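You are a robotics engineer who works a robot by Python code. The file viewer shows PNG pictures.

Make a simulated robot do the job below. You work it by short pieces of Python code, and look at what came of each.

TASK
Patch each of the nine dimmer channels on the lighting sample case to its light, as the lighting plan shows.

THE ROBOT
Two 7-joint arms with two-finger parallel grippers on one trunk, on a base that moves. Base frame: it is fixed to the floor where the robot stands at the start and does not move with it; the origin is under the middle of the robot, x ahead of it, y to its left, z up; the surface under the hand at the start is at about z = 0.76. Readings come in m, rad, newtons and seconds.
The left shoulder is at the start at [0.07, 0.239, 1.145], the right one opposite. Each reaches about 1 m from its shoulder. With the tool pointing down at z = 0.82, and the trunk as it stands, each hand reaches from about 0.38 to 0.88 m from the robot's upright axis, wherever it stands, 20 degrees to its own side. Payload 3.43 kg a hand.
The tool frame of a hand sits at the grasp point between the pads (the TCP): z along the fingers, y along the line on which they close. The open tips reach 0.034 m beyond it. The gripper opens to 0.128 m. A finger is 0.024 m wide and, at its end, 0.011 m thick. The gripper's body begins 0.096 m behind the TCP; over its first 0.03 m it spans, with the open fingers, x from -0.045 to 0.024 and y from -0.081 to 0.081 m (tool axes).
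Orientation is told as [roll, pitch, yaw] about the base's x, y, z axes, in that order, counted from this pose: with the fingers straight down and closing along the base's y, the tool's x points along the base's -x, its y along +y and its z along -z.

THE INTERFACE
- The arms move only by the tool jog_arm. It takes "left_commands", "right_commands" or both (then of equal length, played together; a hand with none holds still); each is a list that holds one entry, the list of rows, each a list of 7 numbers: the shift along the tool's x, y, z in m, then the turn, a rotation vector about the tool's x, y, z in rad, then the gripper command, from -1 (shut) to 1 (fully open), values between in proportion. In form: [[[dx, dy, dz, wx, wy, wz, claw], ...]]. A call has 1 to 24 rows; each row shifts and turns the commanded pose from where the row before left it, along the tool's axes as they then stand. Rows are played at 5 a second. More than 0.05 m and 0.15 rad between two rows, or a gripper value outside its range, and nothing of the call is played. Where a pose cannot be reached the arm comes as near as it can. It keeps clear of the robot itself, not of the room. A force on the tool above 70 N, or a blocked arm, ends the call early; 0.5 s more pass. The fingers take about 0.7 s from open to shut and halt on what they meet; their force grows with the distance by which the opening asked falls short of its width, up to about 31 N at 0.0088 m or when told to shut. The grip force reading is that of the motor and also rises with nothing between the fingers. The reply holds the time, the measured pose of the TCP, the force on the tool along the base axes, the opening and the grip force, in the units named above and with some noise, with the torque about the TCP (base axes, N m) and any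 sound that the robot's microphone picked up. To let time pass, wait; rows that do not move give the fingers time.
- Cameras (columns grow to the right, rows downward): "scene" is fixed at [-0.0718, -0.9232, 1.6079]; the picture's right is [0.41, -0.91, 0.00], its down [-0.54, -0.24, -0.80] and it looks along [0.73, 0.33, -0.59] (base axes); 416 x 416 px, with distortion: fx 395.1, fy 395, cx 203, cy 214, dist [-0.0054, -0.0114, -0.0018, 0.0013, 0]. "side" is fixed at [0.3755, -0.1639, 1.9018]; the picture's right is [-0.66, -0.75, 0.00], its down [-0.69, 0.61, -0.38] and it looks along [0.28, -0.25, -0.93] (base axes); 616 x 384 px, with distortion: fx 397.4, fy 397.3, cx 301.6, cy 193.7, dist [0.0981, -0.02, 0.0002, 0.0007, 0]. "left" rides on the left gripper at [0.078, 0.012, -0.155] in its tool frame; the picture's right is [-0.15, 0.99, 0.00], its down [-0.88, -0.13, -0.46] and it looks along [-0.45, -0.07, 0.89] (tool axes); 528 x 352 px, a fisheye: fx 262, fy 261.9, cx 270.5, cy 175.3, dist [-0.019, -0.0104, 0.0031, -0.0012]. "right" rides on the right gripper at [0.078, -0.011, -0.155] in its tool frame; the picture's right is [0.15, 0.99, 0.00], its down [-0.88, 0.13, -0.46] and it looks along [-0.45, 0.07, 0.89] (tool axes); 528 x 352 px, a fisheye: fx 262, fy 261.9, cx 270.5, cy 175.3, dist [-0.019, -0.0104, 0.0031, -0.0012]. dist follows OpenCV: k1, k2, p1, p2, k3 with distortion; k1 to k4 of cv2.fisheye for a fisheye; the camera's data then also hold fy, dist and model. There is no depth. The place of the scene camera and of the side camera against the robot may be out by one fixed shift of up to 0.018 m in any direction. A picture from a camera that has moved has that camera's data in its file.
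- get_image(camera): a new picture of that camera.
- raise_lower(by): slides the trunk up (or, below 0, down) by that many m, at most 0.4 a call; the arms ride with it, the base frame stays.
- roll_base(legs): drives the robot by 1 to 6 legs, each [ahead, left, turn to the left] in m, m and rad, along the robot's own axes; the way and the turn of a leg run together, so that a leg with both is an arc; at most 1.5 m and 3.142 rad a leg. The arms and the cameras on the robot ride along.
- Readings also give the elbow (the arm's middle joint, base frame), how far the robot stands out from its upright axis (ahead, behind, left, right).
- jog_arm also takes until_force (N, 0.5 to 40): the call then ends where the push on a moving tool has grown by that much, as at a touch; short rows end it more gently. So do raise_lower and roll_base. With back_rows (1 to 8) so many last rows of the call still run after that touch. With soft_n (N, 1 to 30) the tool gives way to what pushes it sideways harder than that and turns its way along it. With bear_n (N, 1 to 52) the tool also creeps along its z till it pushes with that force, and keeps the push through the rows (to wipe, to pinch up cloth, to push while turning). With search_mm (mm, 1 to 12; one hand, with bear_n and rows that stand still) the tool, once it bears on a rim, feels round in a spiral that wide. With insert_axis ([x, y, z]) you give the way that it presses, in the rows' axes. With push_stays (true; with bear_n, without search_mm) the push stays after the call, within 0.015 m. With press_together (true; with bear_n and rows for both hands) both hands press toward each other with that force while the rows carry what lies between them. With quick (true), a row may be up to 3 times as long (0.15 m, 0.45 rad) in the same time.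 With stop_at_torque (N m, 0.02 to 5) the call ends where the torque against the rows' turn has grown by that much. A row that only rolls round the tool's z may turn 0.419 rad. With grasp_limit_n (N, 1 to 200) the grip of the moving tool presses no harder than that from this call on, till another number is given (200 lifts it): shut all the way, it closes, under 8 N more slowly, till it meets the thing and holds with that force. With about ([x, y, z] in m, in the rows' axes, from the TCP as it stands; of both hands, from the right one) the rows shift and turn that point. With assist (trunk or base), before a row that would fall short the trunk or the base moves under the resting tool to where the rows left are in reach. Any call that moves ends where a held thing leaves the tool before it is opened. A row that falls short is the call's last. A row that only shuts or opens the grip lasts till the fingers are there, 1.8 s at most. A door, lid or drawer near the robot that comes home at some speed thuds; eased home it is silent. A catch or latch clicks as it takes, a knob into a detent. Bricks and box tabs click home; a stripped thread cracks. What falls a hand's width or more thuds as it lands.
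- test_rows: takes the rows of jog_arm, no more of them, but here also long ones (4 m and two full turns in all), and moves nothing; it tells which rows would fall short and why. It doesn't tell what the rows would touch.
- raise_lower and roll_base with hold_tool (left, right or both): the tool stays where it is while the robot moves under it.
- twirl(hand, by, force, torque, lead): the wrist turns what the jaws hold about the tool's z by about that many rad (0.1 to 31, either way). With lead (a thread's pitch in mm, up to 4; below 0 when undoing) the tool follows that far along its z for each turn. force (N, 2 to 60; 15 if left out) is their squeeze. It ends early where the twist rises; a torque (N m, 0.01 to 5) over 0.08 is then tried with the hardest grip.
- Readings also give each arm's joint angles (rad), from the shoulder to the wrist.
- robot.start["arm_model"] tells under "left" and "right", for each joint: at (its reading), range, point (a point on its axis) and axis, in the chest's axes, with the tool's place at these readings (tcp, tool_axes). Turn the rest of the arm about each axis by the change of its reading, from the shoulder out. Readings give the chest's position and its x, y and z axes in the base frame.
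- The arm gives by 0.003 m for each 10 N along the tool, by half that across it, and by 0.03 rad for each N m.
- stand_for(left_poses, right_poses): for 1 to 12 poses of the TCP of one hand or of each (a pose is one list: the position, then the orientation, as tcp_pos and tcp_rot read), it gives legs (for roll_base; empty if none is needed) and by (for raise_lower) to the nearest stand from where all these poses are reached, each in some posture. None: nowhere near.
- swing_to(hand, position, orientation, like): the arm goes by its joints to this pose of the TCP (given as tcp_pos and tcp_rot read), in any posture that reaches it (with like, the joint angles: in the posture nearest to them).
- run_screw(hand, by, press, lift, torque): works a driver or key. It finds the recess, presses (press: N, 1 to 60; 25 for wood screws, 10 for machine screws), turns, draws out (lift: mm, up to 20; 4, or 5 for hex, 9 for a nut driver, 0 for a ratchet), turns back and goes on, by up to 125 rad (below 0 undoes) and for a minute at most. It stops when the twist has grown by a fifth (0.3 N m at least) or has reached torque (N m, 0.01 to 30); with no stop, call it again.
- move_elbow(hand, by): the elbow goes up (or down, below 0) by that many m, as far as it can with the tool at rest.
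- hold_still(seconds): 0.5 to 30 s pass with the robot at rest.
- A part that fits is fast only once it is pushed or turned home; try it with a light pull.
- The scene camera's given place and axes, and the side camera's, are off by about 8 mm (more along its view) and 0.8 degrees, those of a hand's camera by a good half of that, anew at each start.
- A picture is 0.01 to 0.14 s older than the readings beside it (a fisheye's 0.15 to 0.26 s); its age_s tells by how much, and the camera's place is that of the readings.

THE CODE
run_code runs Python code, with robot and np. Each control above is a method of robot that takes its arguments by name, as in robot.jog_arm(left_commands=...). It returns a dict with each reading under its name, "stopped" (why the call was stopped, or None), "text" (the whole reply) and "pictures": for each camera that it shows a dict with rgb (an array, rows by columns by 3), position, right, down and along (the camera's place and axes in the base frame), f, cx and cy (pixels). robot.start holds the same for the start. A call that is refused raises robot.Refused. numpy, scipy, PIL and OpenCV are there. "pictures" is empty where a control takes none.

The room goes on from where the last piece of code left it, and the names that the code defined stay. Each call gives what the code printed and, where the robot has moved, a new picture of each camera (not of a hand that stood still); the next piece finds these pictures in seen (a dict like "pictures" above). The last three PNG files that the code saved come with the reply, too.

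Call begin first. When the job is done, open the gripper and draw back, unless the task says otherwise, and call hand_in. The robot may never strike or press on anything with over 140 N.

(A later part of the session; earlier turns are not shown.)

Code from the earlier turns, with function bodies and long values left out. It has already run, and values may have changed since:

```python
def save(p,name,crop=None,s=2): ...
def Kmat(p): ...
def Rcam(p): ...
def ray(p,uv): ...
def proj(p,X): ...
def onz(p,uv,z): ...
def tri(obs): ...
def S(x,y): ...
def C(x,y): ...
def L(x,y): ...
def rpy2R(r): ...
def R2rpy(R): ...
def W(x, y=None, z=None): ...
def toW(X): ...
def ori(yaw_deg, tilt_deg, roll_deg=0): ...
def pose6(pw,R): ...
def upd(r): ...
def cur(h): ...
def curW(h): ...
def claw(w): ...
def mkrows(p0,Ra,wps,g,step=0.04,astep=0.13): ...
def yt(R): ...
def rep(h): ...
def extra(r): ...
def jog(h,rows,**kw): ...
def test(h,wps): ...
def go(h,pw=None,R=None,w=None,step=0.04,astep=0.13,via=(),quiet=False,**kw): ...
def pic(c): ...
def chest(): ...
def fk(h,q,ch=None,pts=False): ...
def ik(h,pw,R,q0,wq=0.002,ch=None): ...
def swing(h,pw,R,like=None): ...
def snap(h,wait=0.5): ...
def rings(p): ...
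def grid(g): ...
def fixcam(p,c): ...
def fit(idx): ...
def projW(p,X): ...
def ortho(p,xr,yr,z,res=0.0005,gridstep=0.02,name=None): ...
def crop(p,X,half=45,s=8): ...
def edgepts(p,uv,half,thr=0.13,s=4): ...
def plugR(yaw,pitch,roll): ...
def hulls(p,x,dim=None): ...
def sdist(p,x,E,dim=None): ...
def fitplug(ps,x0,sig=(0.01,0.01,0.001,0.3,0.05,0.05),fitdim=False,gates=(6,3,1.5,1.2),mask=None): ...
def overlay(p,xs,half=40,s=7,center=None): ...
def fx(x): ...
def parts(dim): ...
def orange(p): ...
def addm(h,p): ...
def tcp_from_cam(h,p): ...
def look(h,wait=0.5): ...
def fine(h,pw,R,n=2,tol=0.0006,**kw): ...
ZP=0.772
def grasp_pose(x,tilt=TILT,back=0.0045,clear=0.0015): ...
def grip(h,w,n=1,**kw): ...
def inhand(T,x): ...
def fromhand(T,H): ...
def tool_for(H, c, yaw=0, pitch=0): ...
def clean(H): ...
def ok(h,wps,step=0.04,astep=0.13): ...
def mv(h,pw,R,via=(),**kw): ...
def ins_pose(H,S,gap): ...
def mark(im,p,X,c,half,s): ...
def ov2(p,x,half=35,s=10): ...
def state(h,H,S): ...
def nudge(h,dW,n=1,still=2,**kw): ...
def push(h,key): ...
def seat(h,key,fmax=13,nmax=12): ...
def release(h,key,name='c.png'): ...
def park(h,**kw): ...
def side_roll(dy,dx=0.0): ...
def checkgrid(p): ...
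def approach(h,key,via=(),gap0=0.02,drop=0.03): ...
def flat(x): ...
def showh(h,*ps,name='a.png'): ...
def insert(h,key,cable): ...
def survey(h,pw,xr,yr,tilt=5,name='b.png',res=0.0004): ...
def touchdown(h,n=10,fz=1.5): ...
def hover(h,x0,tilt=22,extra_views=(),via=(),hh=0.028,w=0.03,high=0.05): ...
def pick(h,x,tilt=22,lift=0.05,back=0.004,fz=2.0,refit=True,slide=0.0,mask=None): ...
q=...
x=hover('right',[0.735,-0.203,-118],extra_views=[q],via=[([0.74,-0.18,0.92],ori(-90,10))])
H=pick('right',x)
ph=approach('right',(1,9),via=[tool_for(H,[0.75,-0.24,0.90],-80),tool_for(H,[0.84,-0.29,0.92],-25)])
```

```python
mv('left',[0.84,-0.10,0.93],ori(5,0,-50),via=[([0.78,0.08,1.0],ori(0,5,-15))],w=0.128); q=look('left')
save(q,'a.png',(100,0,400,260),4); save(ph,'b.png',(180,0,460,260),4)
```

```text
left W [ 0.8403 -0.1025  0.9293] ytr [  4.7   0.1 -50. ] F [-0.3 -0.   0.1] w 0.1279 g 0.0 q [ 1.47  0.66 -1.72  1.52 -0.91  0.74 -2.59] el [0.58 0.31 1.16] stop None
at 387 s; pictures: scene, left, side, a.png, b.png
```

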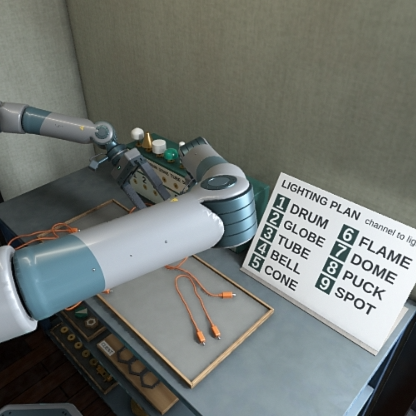

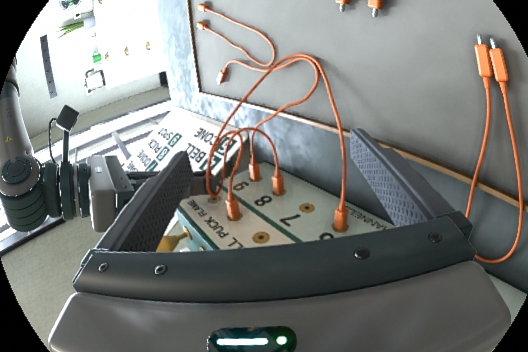

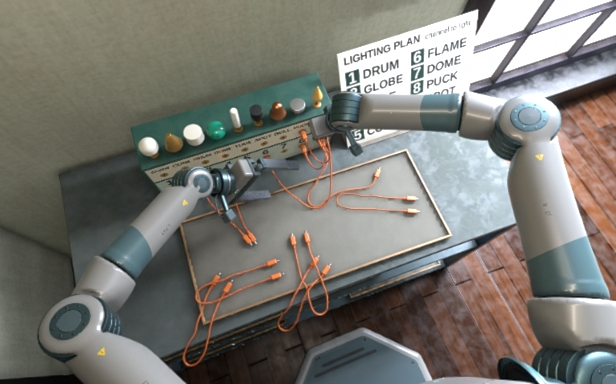

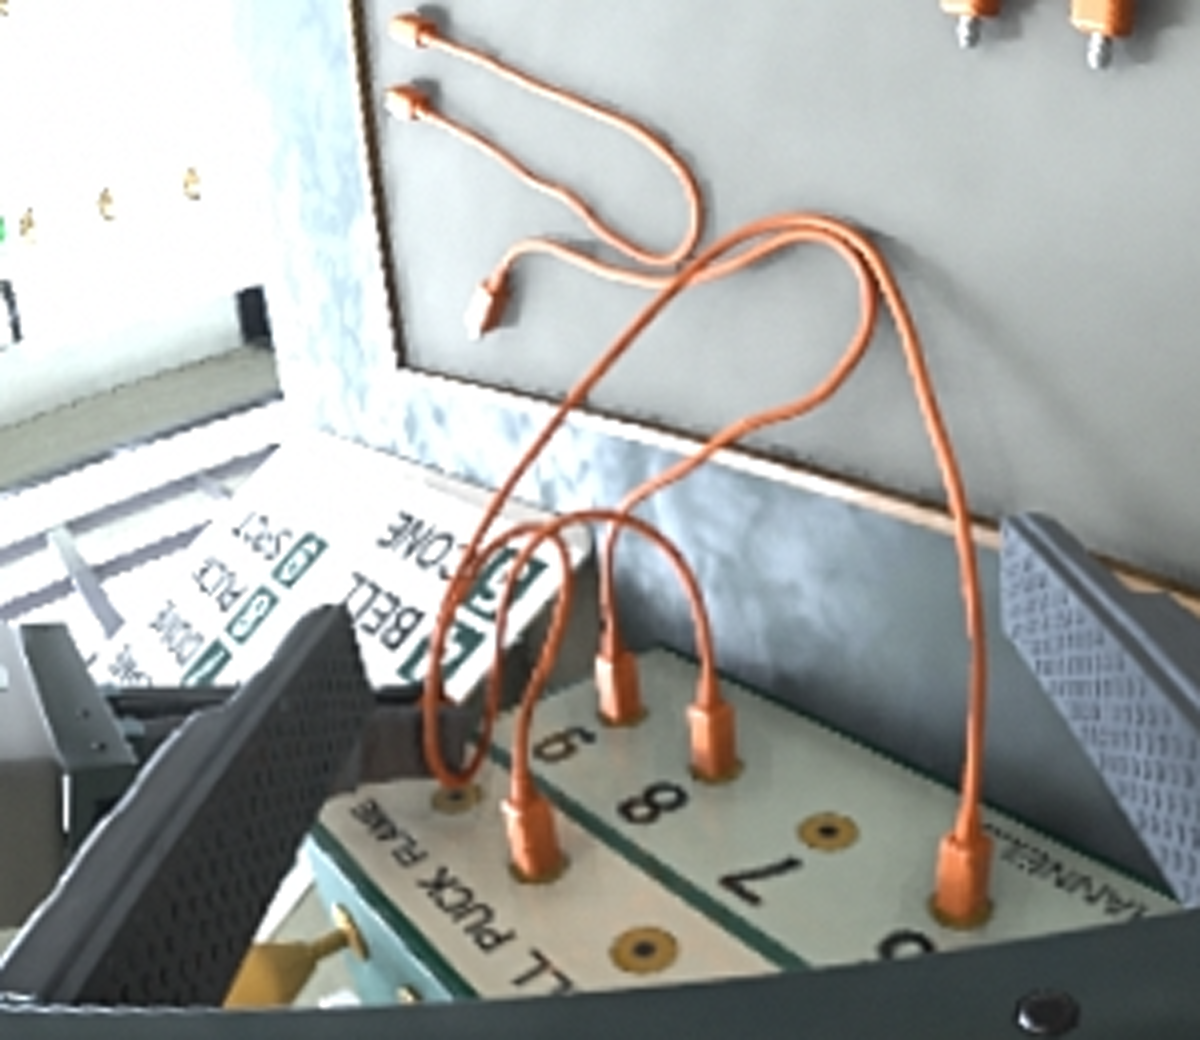

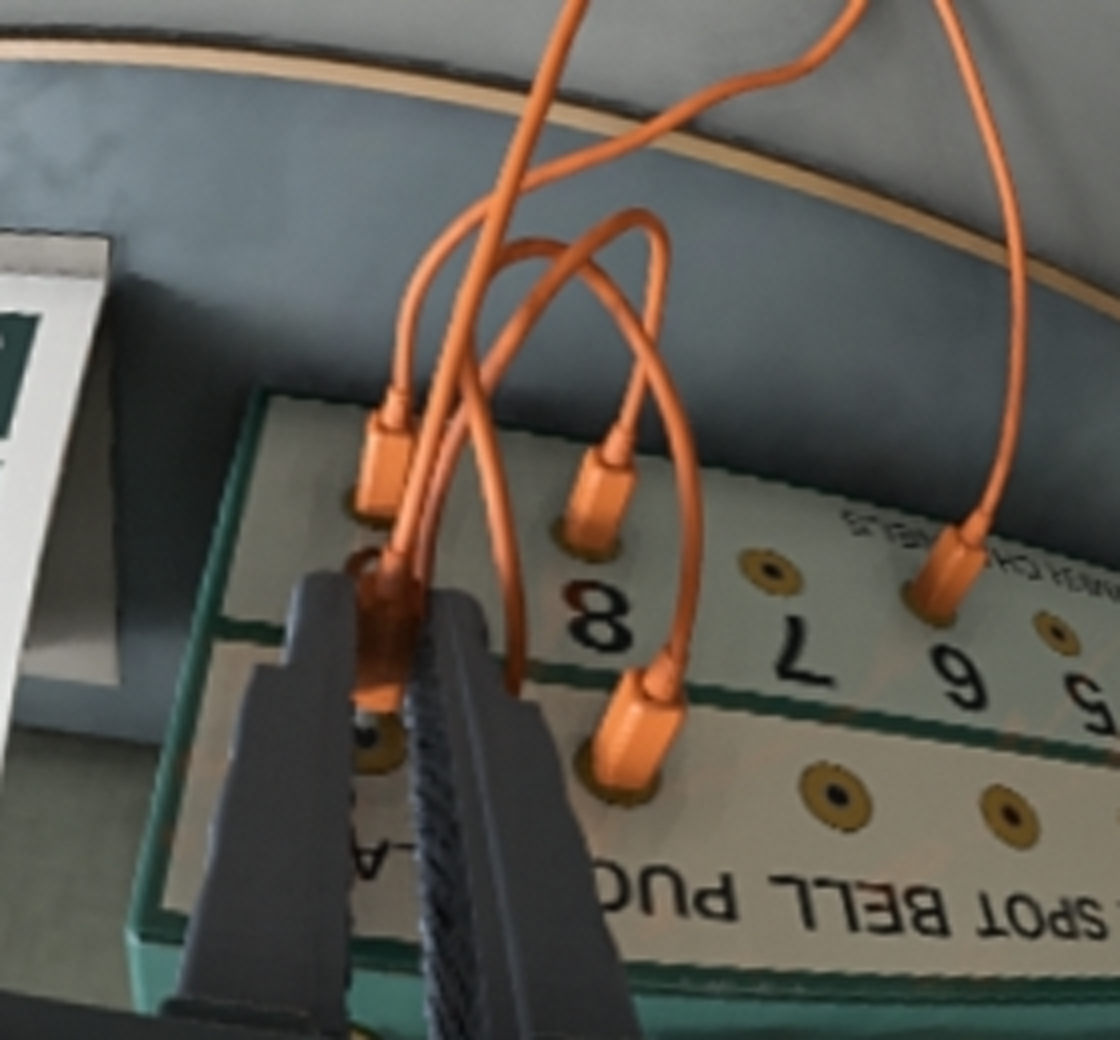

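```python
mv('left',[0.80,-0.03,0.97],ori(5,0,-45))
pw,R=tool_for(H,[0.76,-0.27,0.90],-20); mv('right',pw,R,step=0.02)
ph=look('right'); q=look('left')
save(q,'a.png',(60,0,400,260),4)
```

```text
left W [ 0.7996 -0.0298  0.9716] ytr [  5.4  -0.  -45. ] F [ 0.2  0.4 -0.2] w 0.1279 g 0.1 q [ 1.6   0.83 -1.77  1.7  -0.96  0.8  -2.5 ] el [0.53 0.36 1.2 ] stop None
right W [ 0.7472 -0.2661  0.9305] ytr [-20.   22.1   0. ] F [-0.   0.4  0.4] w 0.0118 g 31.0 q [ 1.67  0.44 -1.86  2.04 -1.96  1.47 -1.12] el [ 0.64 -0.56  1.24] stop None
at 392 s; pictures: scene, right, left, side, a.png
```

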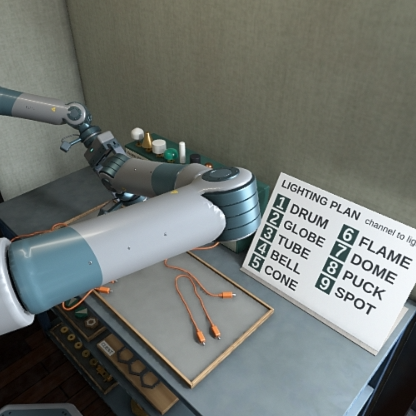

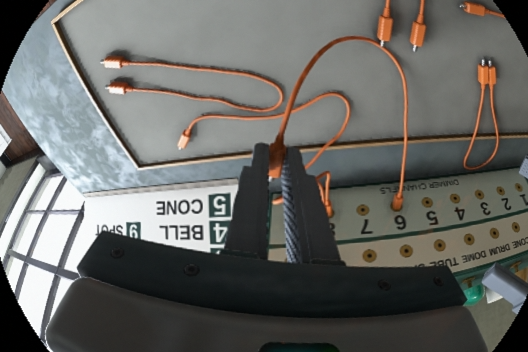

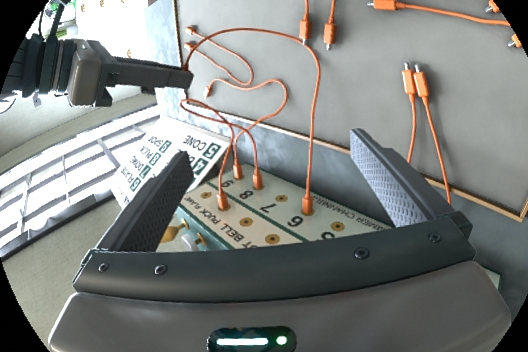

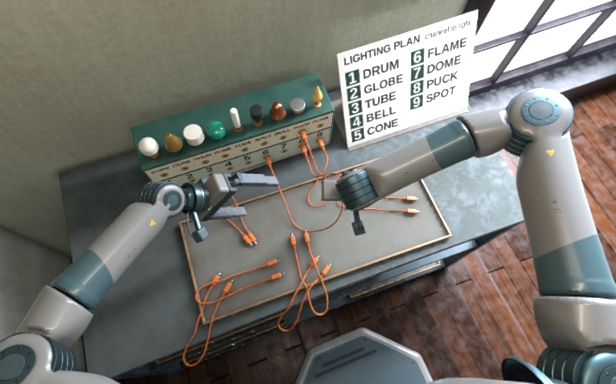

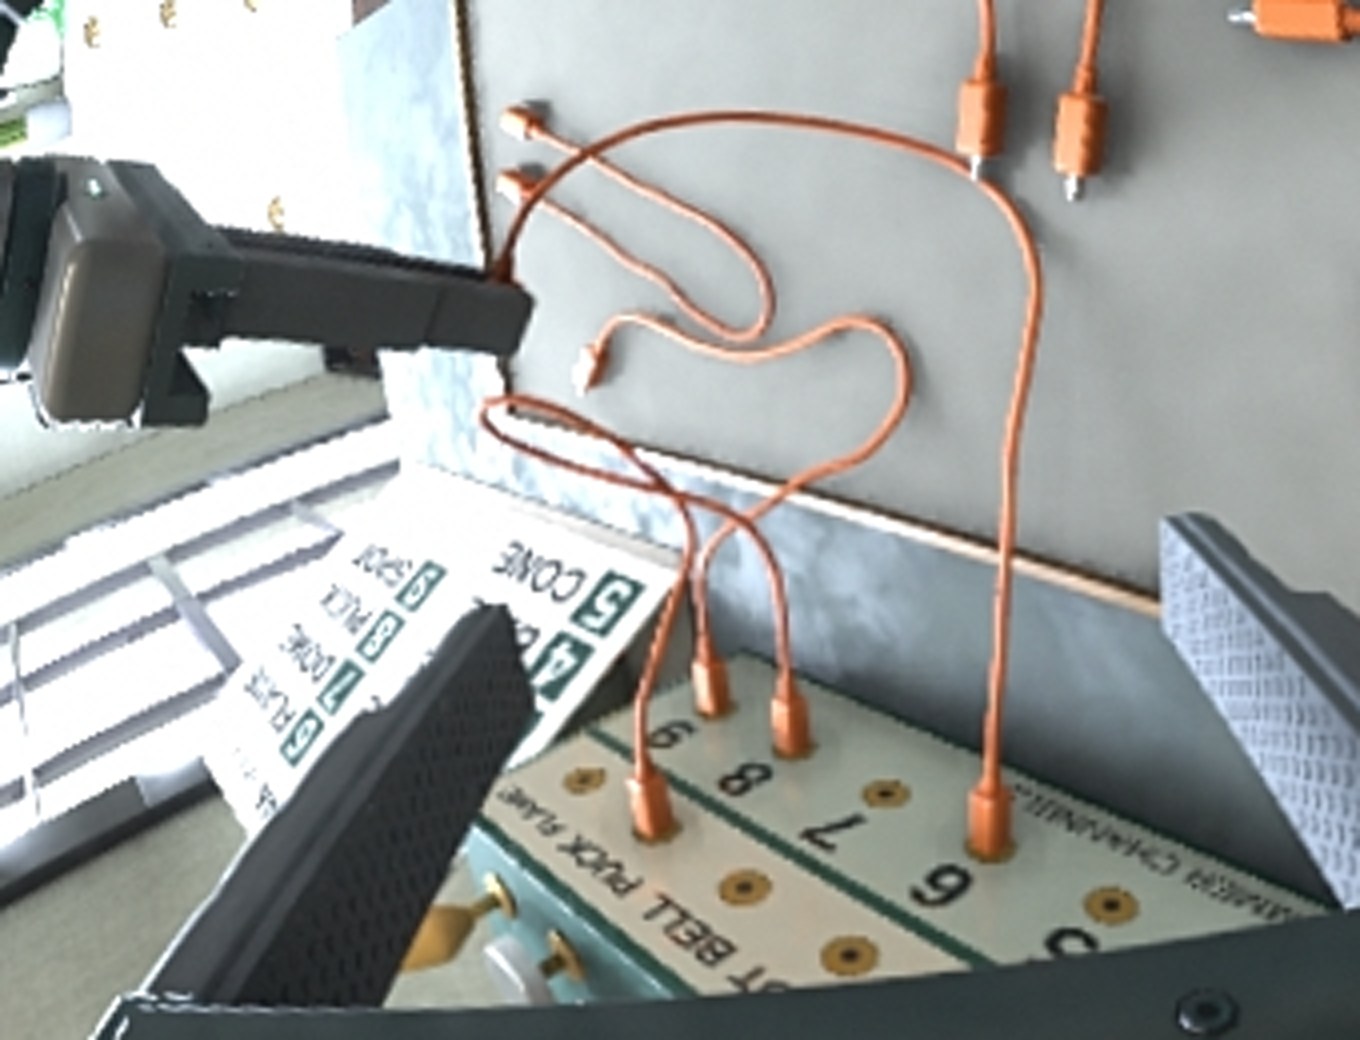

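```python
ph=approach('right',(1,9),via=[tool_for(H,[0.77,-0.27,0.97],-10),tool_for(H,[0.925,-0.289,0.97],0)],gap0=0.015); showh('right',ph)
q=look('left'); save(q,'b.png',(60,0,400,260),4)
```

```text
right W [ 0.9338 -0.2896  0.9248] ytr [ 0.1 22.   0.2] F [ 0.3  0.2 -0.7] w 0.0118 g 30.9 q [ 1.62  0.42 -1.82  1.45 -1.85  1.16 -2.  ] el [ 0.64 -0.56  1.22] stop None
grid check n 4 dy,dz mm [-1.7  0.6]
   tip-socket mm [-4.2 -1.1  0.2]
at 399 s; pictures: scene, right, side, a.png, b.png
```

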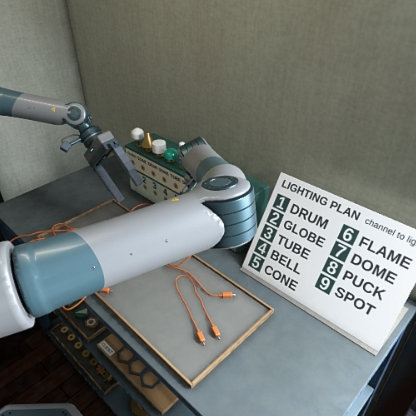

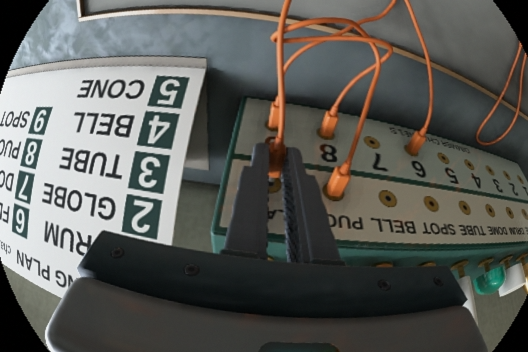

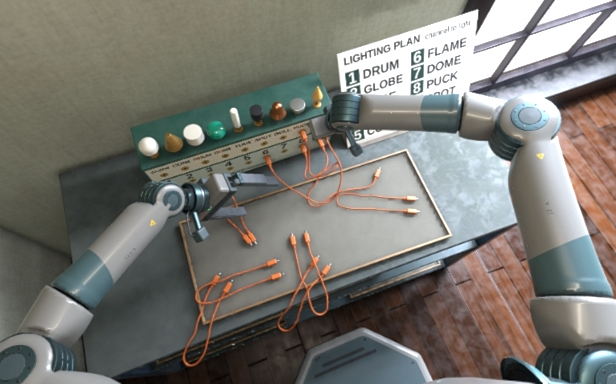

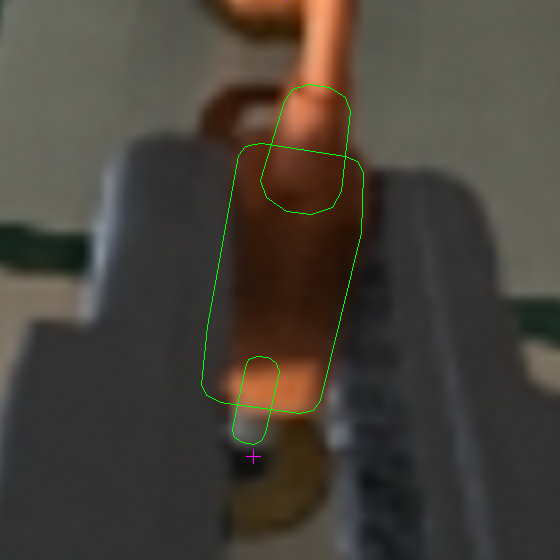

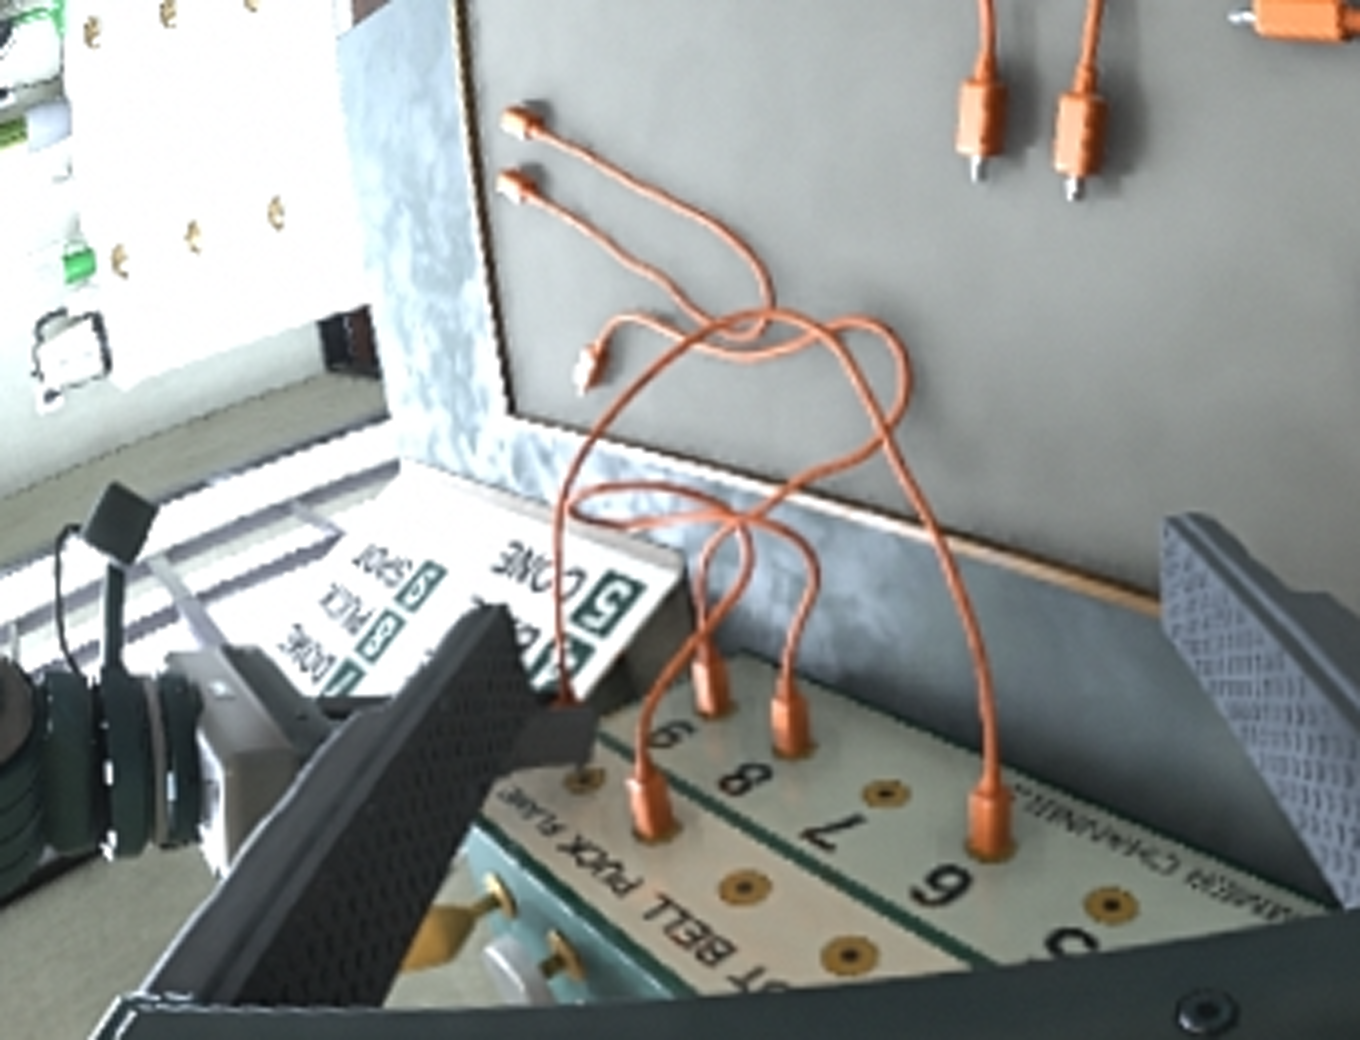

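```python
park('left')
if insert('right',(1,9),'B'):
    q=survey('right',[0.77,-0.20,0.99],(0.58,1.0),(-0.50,0.10))
    mv('right',[0.63,-0.14,0.90],ori(0,-10)); qC=look('right')
    ortho(qC,(0.46,0.76),(-0.24,0.04),ZP,0.00025,0.05,'a.png');
```

```text
left W [0.6835 0.2004 1.0977] ytr [-0.1  5.   0.3] F [-0.8 -0.4  0.5] w 0.1279 g 0.0 q [ 2.16  1.09 -1.96  2.02 -1.35  1.53 -2.28] el [0.41 0.44 1.32] stop None
  >> stopped in row 6 (right hand): the force on the tool changed by as much as was asked; the commanded pose now lies on the row's line, as far along as the tool got
   tip-socket mm [ 2.6 -1.2 -1.3] F [-1.  -0.7 -2.3] Tq [-0.03  0.15 -0.04] w 0.0117
   tip-socket mm [ 2.7 -1.2 -1.3] F [-4.2 -0.5  0.7] Tq [-0.02  0.14  0.  ] w 0.0117
   tip-socket mm [ 4.1 -1.2 -1. ] F [-6.7 -1.3  0. ] Tq [-0.03  0.19  0.  ] w 0.0117
   tip-socket mm [ 6.5 -0.7 -1.9] F [-6.3  0.7 -0.6] Tq [-0.02  0.22  0.02] w 0.0117
   tip-socket mm [ 6.9 -2.  -0.5] F [-10.5   0.4   0. ] Tq [-0.05  0.25  0.02] w 0.0117
   tip-socket mm [ 8.7 -1.1 -1.7] F [-8.2 -1.1 -0.5] Tq [-0.04  0.23  0.  ] w 0.0117
  >> heard: snap
   tip-socket mm [ 8.8 -1.  -0.5] F [-7.7  1.   0. ] Tq [-0.01  0.23 -0.05] w 0.0117
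   tip-socket mm [11.1  0.2 -0.2] F [-10.   -0.7   0.4] Tq [0.01 0.36 0.  ] w 0.0117
   tip-socket mm [ 9.6 -0.2 -0.6] F [-14.9  -1.1   0.8] Tq [-0.06  0.44 -0.02] w 0.0117
  seated plug [ 0.2 -1.   0.1] [ -1.   11.3 -11.7] 0.49
right W [ 0.7715 -0.2007  0.9904] ytr [-0.3  5.   0.2] F [-0.1  0.4  0.6] w 0.1277 g 0.1 q [ 1.72  0.34 -1.73  1.72 -1.53  1.42 -1.75] el [ 0.65 -0.52  1.27] stop None
right W [ 0.6306 -0.1379  0.8983] ytr [ 0.2 -9.5 -0.3] F [-0.3 -0.4 -0.1] w 0.1277 g 0.1 q [ 1.56  0.22 -1.77  1.86 -1.48  1.37 -1.52] el [ 0.66 -0.47  1.2 ] stop None
at 423 s; pictures: scene, right, left, side, c.png, b.png, a.png
```

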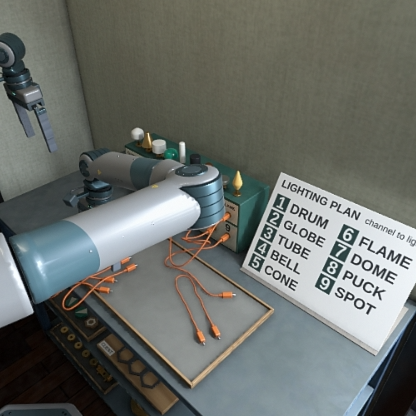

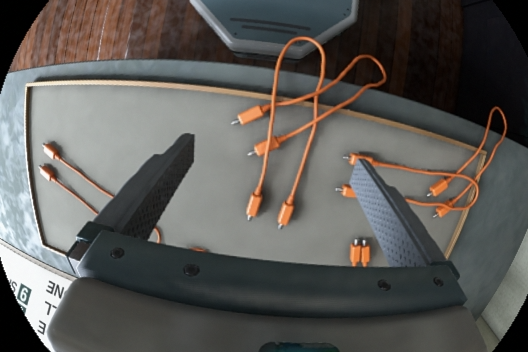

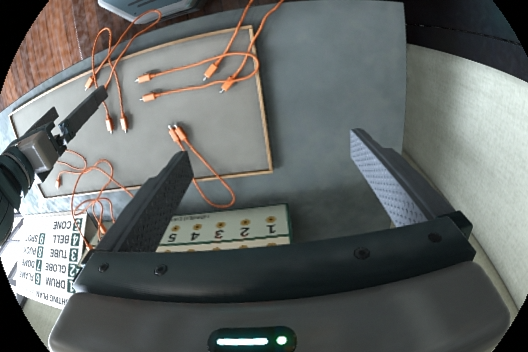

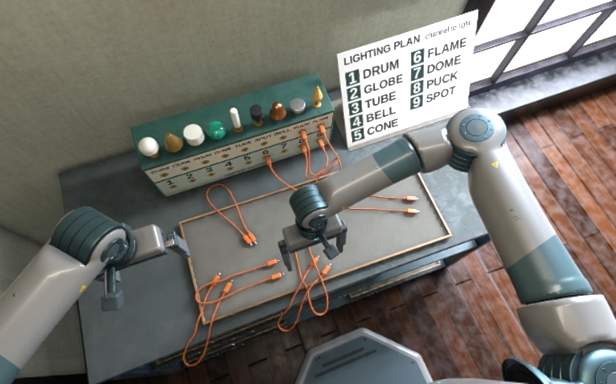

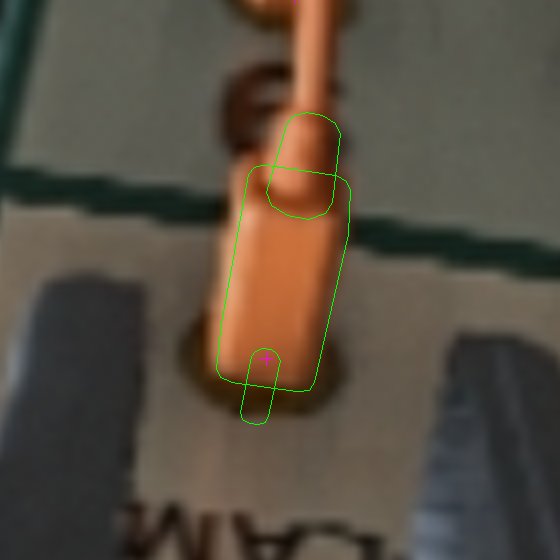

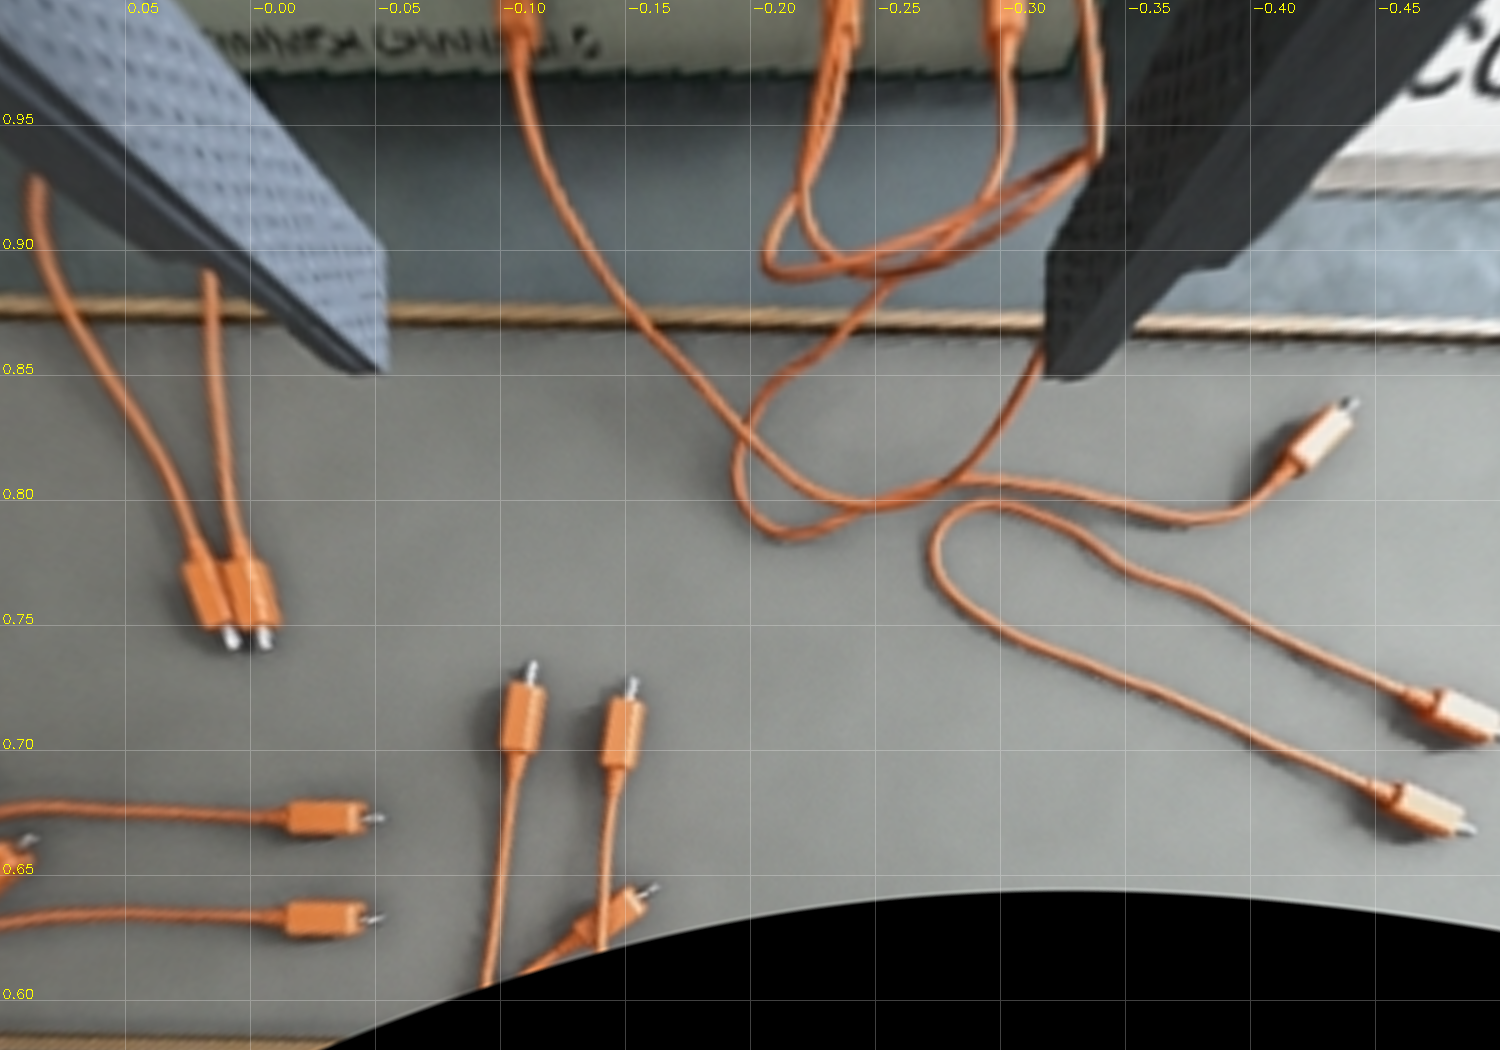

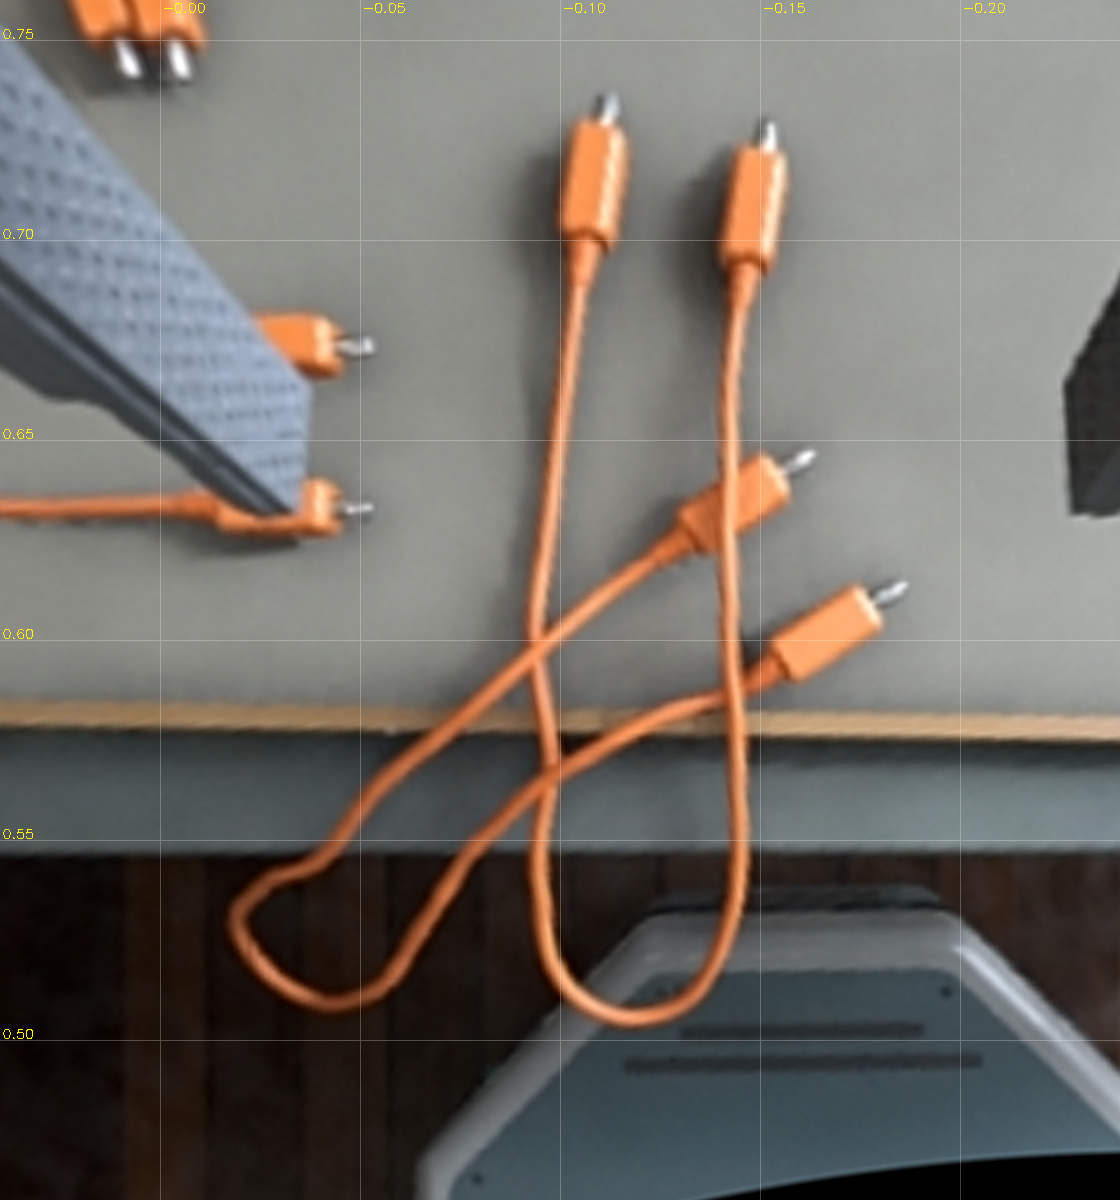

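```python
mv('right',[0.69,-0.44,0.90],ori(-40,0)); q=look('right')
ortho(q,(0.62,0.88),(-0.56,-0.26),ZP,0.0003,0.02,'b.png')
x=hover('right',[0.711,-0.483,-115],extra_views=[q])
```

```text
right W [ 0.6851 -0.4428  0.9   ] ytr [-40.1  -0.3   0.3] F [0.3 0.6 0.4] w 0.1277 g 0.1 q [ 1.6   0.92 -1.84  2.07 -1.68  1.34 -1.27] el [ 0.53 -0.73  1.22] stop None
right W [ 0.7223 -0.4662  0.8315] ytr [-115.    22.1   -0.2] F [ 0.6 -0.5 -0.5] w 0.0303 g 0.1 q [ 1.51  0.68 -1.92  1.75 -1.7   1.58 -0.01] el [ 0.59 -0.65  1.18] stop None
rear view [ 0.7133 -0.4813  0.772 ] ypr [-115.1   -0.    -0. ] 0.44 [134]
all views [ 0.713  -0.4813  0.7721] ypr [-115.8   -1.1    6.7] 0.56 [157, 99]
at 430 s; pictures: scene, right, side, b.png, a.png
```

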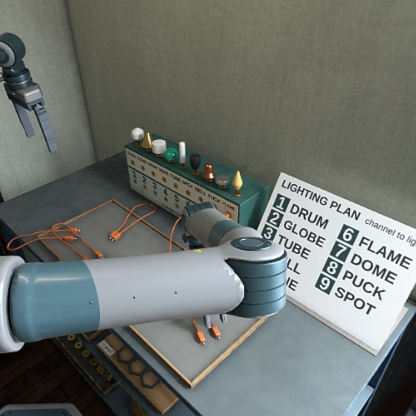

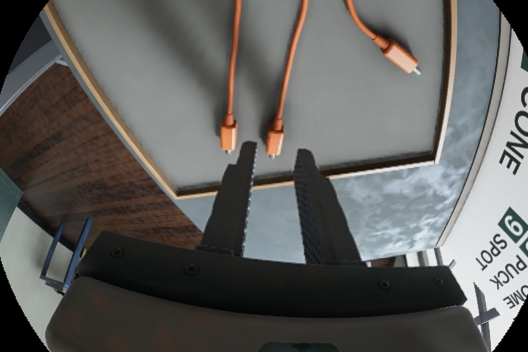

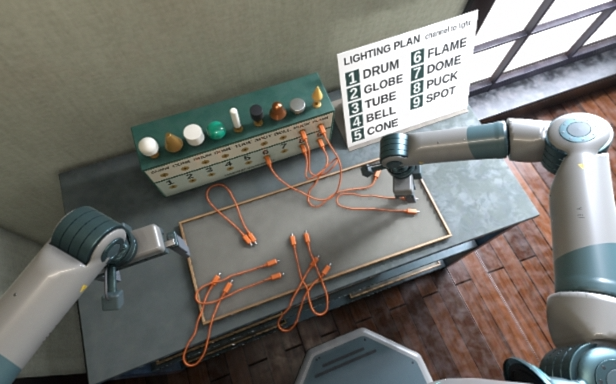

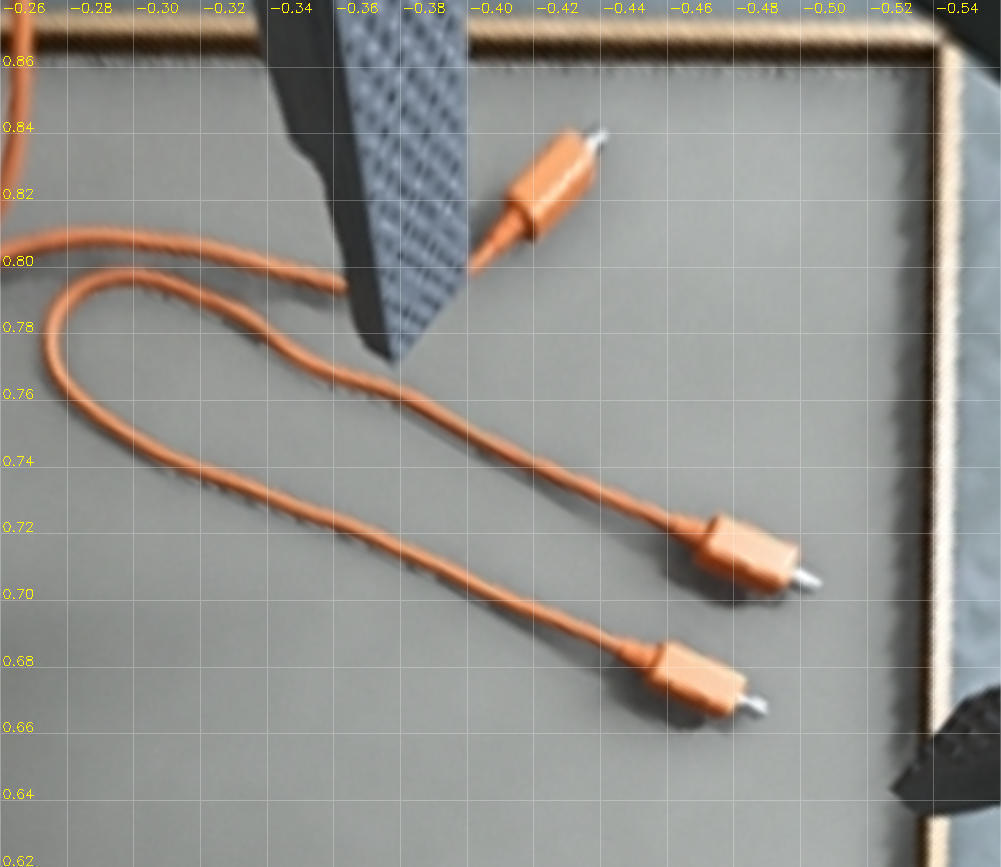

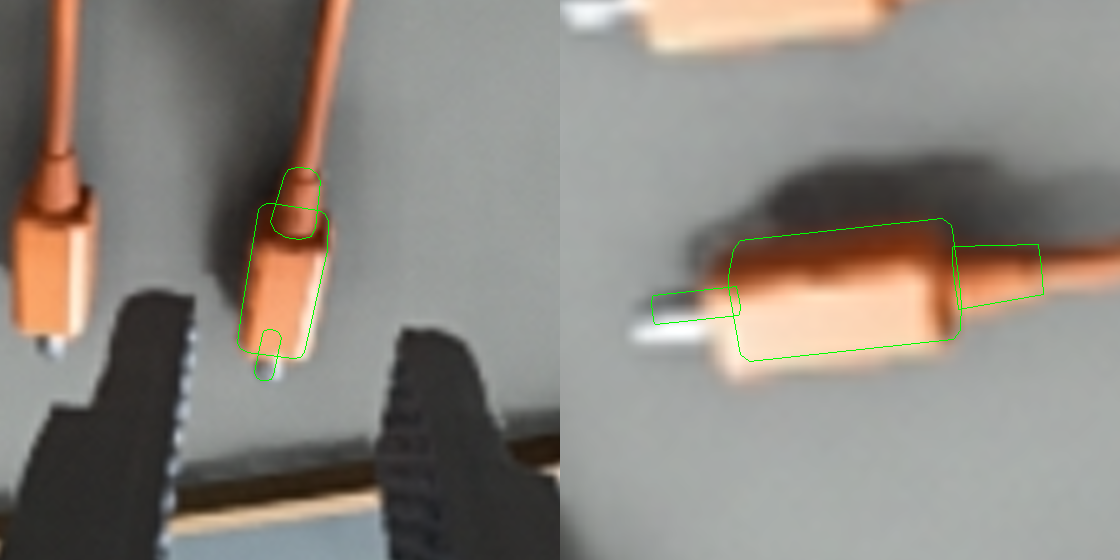

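```python
H=pick('right',x)
ph=approach('right',(0,7),via=[tool_for(H,[0.74,-0.42,0.89],-80),tool_for(H,[0.82,-0.22,0.94],-15),tool_for(H,[0.92,-0.170,0.93],0),tool_for(H,[0.93,-0.172,0.88],0)],gap0=0.015); showh('right',ph)
```

```text
right W [ 0.7179 -0.4701  0.8035] ytr [-114.6   21.9    0.2] F [-0.5 -1.4  5. ] w 0.0304 g 0.2 q [ 1.48  0.68 -1.94  1.75 -1.74  1.55 -0.01] el [ 0.59 -0.66  1.16] stop None
  steps 4 z over nominal mm 1.5
  low view [ 0.7135 -0.4812  0.7735] ypr [-114.9    0.    -0. ] 0.43 [153]
  in hand [0.0001 0.0005 0.0323]
right W [ 0.7185 -0.4695  0.8038] ytr [-114.6   21.9    0. ] F [-1.9  0.4  4.6] w 0.012 g 31.0 q [ 1.48  0.68 -1.94  1.74 -1.74  1.55 -0.01] el [ 0.59 -0.66  1.16] stop None
right W [ 0.7182 -0.4694  0.8505] ytr [-114.6   21.9    0.2] F [0.2 0.4 0.1] w 0.012 g 30.8 q [ 1.54  0.7  -1.9   1.8  -1.68  1.62 -0.01] el [ 0.59 -0.66  1.19] stop None
right W [ 0.9351 -0.1748  0.8448] ytr [-0.1 22.3 -0. ] F [0.4 0.1 0.8] w 0.012 g 30.9 q [ 1.5   0.16 -1.87  1.22 -1.92  1.1  -1.91] el [ 0.66 -0.44  1.17] stop None
grid check n 4 dy,dz mm [-0.5  0.5]
   tip-socket mm [-4.6 -0.6  0.4]
at 449 s; pictures: scene, right, side, b.png, a.png
```

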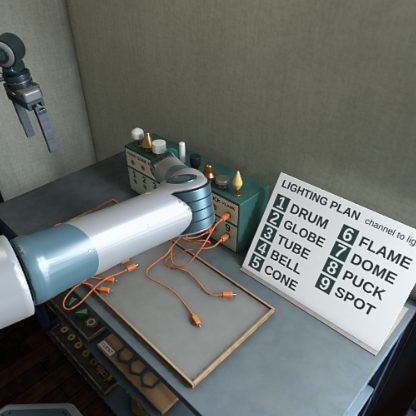

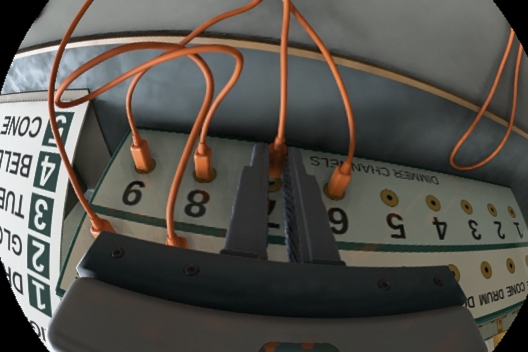

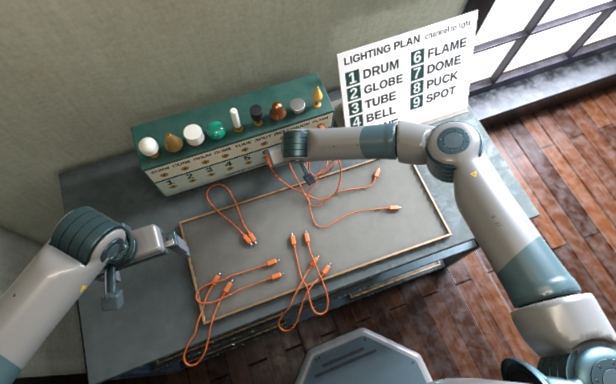

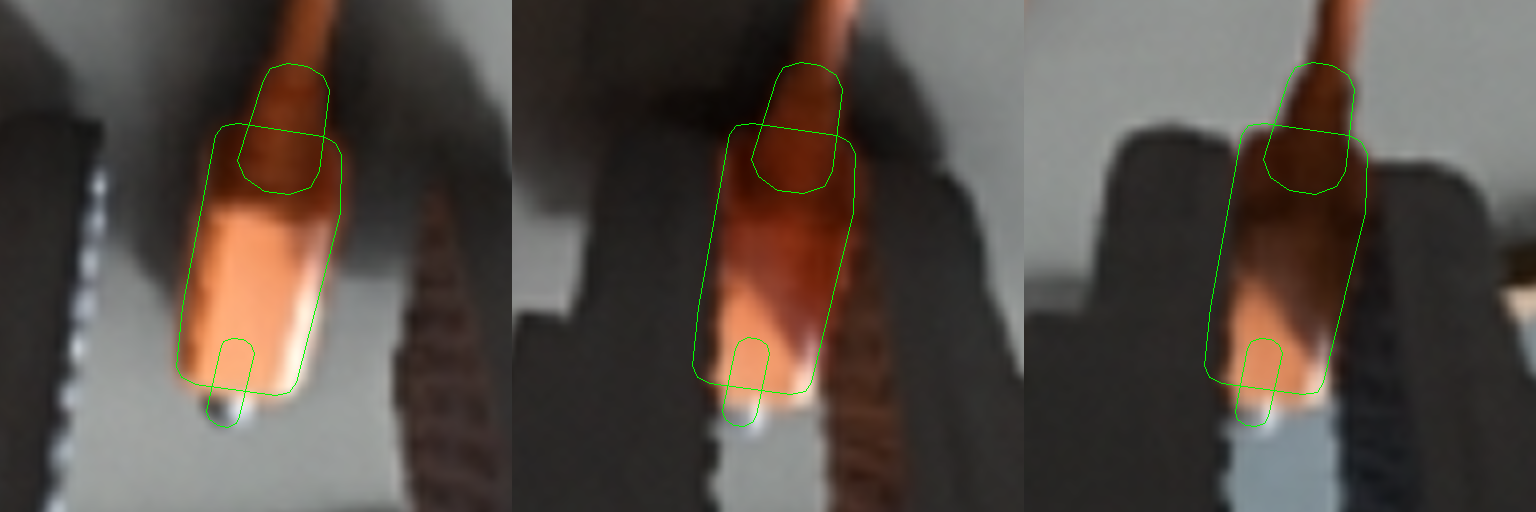

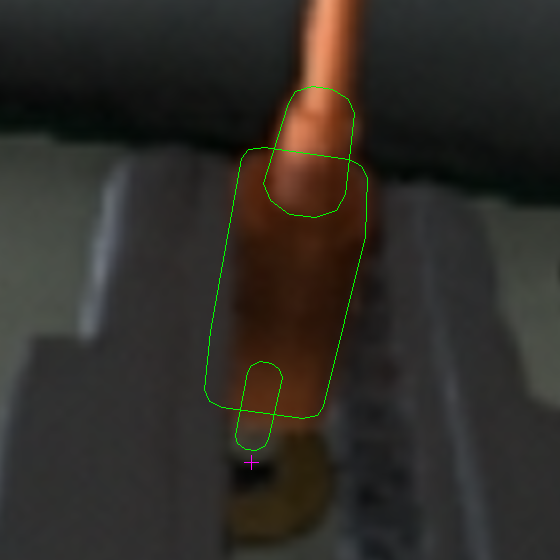

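```python
if insert('right',(0,7),'H'):
    q=survey('right',[0.78,-0.30,0.97],(0.58,1.0),(-0.55,0.0))
```

```text
>> stopped in row 6 (right hand): the force on the tool changed by as much as was asked; the commanded pose now lies on the row's line, as far along as the tool got
   tip-socket mm [ 1.3 -1.3 -1. ] F [ 1.1  1.7 -2.2] Tq [0.03 0.06 0.02] w 0.012
   tip-socket mm [ 0.4 -0.4  0.4] F [-2.  -0.2 -2. ] Tq [-0.01  0.12  0.  ] w 0.012
   tip-socket mm [ 2.5 -0.6 -0.1] F [-4.2 -0.7 -2.1] Tq [-0.02  0.17 -0.04] w 0.012
   tip-socket mm [ 3.4 -1.9 -0.5] F [-5.8 -0.4 -2.4] Tq [-0.02  0.2  -0.01] w 0.012
   tip-socket mm [ 4.1 -0.9 -2.2] F [-7.2 -2.4  0.5] Tq [-0.03  0.21 -0.02] w 0.012
   tip-socket mm [ 4.4 -1.8 -1.4] F [-9.4 -0.4 -1. ] Tq [-0.    0.32 -0.07] w 0.012
   tip-socket mm [ 7.8 -1.4 -0.1] F [-8.  -0.3 -2.3] Tq [-0.04  0.27  0.03] w 0.012
  >> heard: snap
   tip-socket mm [ 8.6 -0.6 -1. ] F [-8.5 -0.5 -0.1] Tq [-0.01  0.24 -0.01] w 0.012
   tip-socket mm [10.7 -1.5  0.2] F [-9.9 -0.8 -1.2] Tq [0.03 0.27 0.02] w 0.012
   tip-socket mm [ 9.8  0.2 -1.8] F [-14.9  -0.6   1.4] Tq [-0.02  0.29  0.01] w 0.012
  seated plug [-1.5 -0.9 -0. ] [-0.2  0.  -2.9] 0.27
right W [ 0.7783 -0.3022  0.9678] ytr [ 0.2  5.6 -0.1] F [ 0.9 -0.6  0. ] w 0.1279 g 0.1 q [ 1.7   0.56 -1.77  1.82 -1.59  1.4  -1.87] el [ 0.62 -0.61  1.25] stop None
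at 469 s; pictures: scene, right, side, c.png, b.png
```

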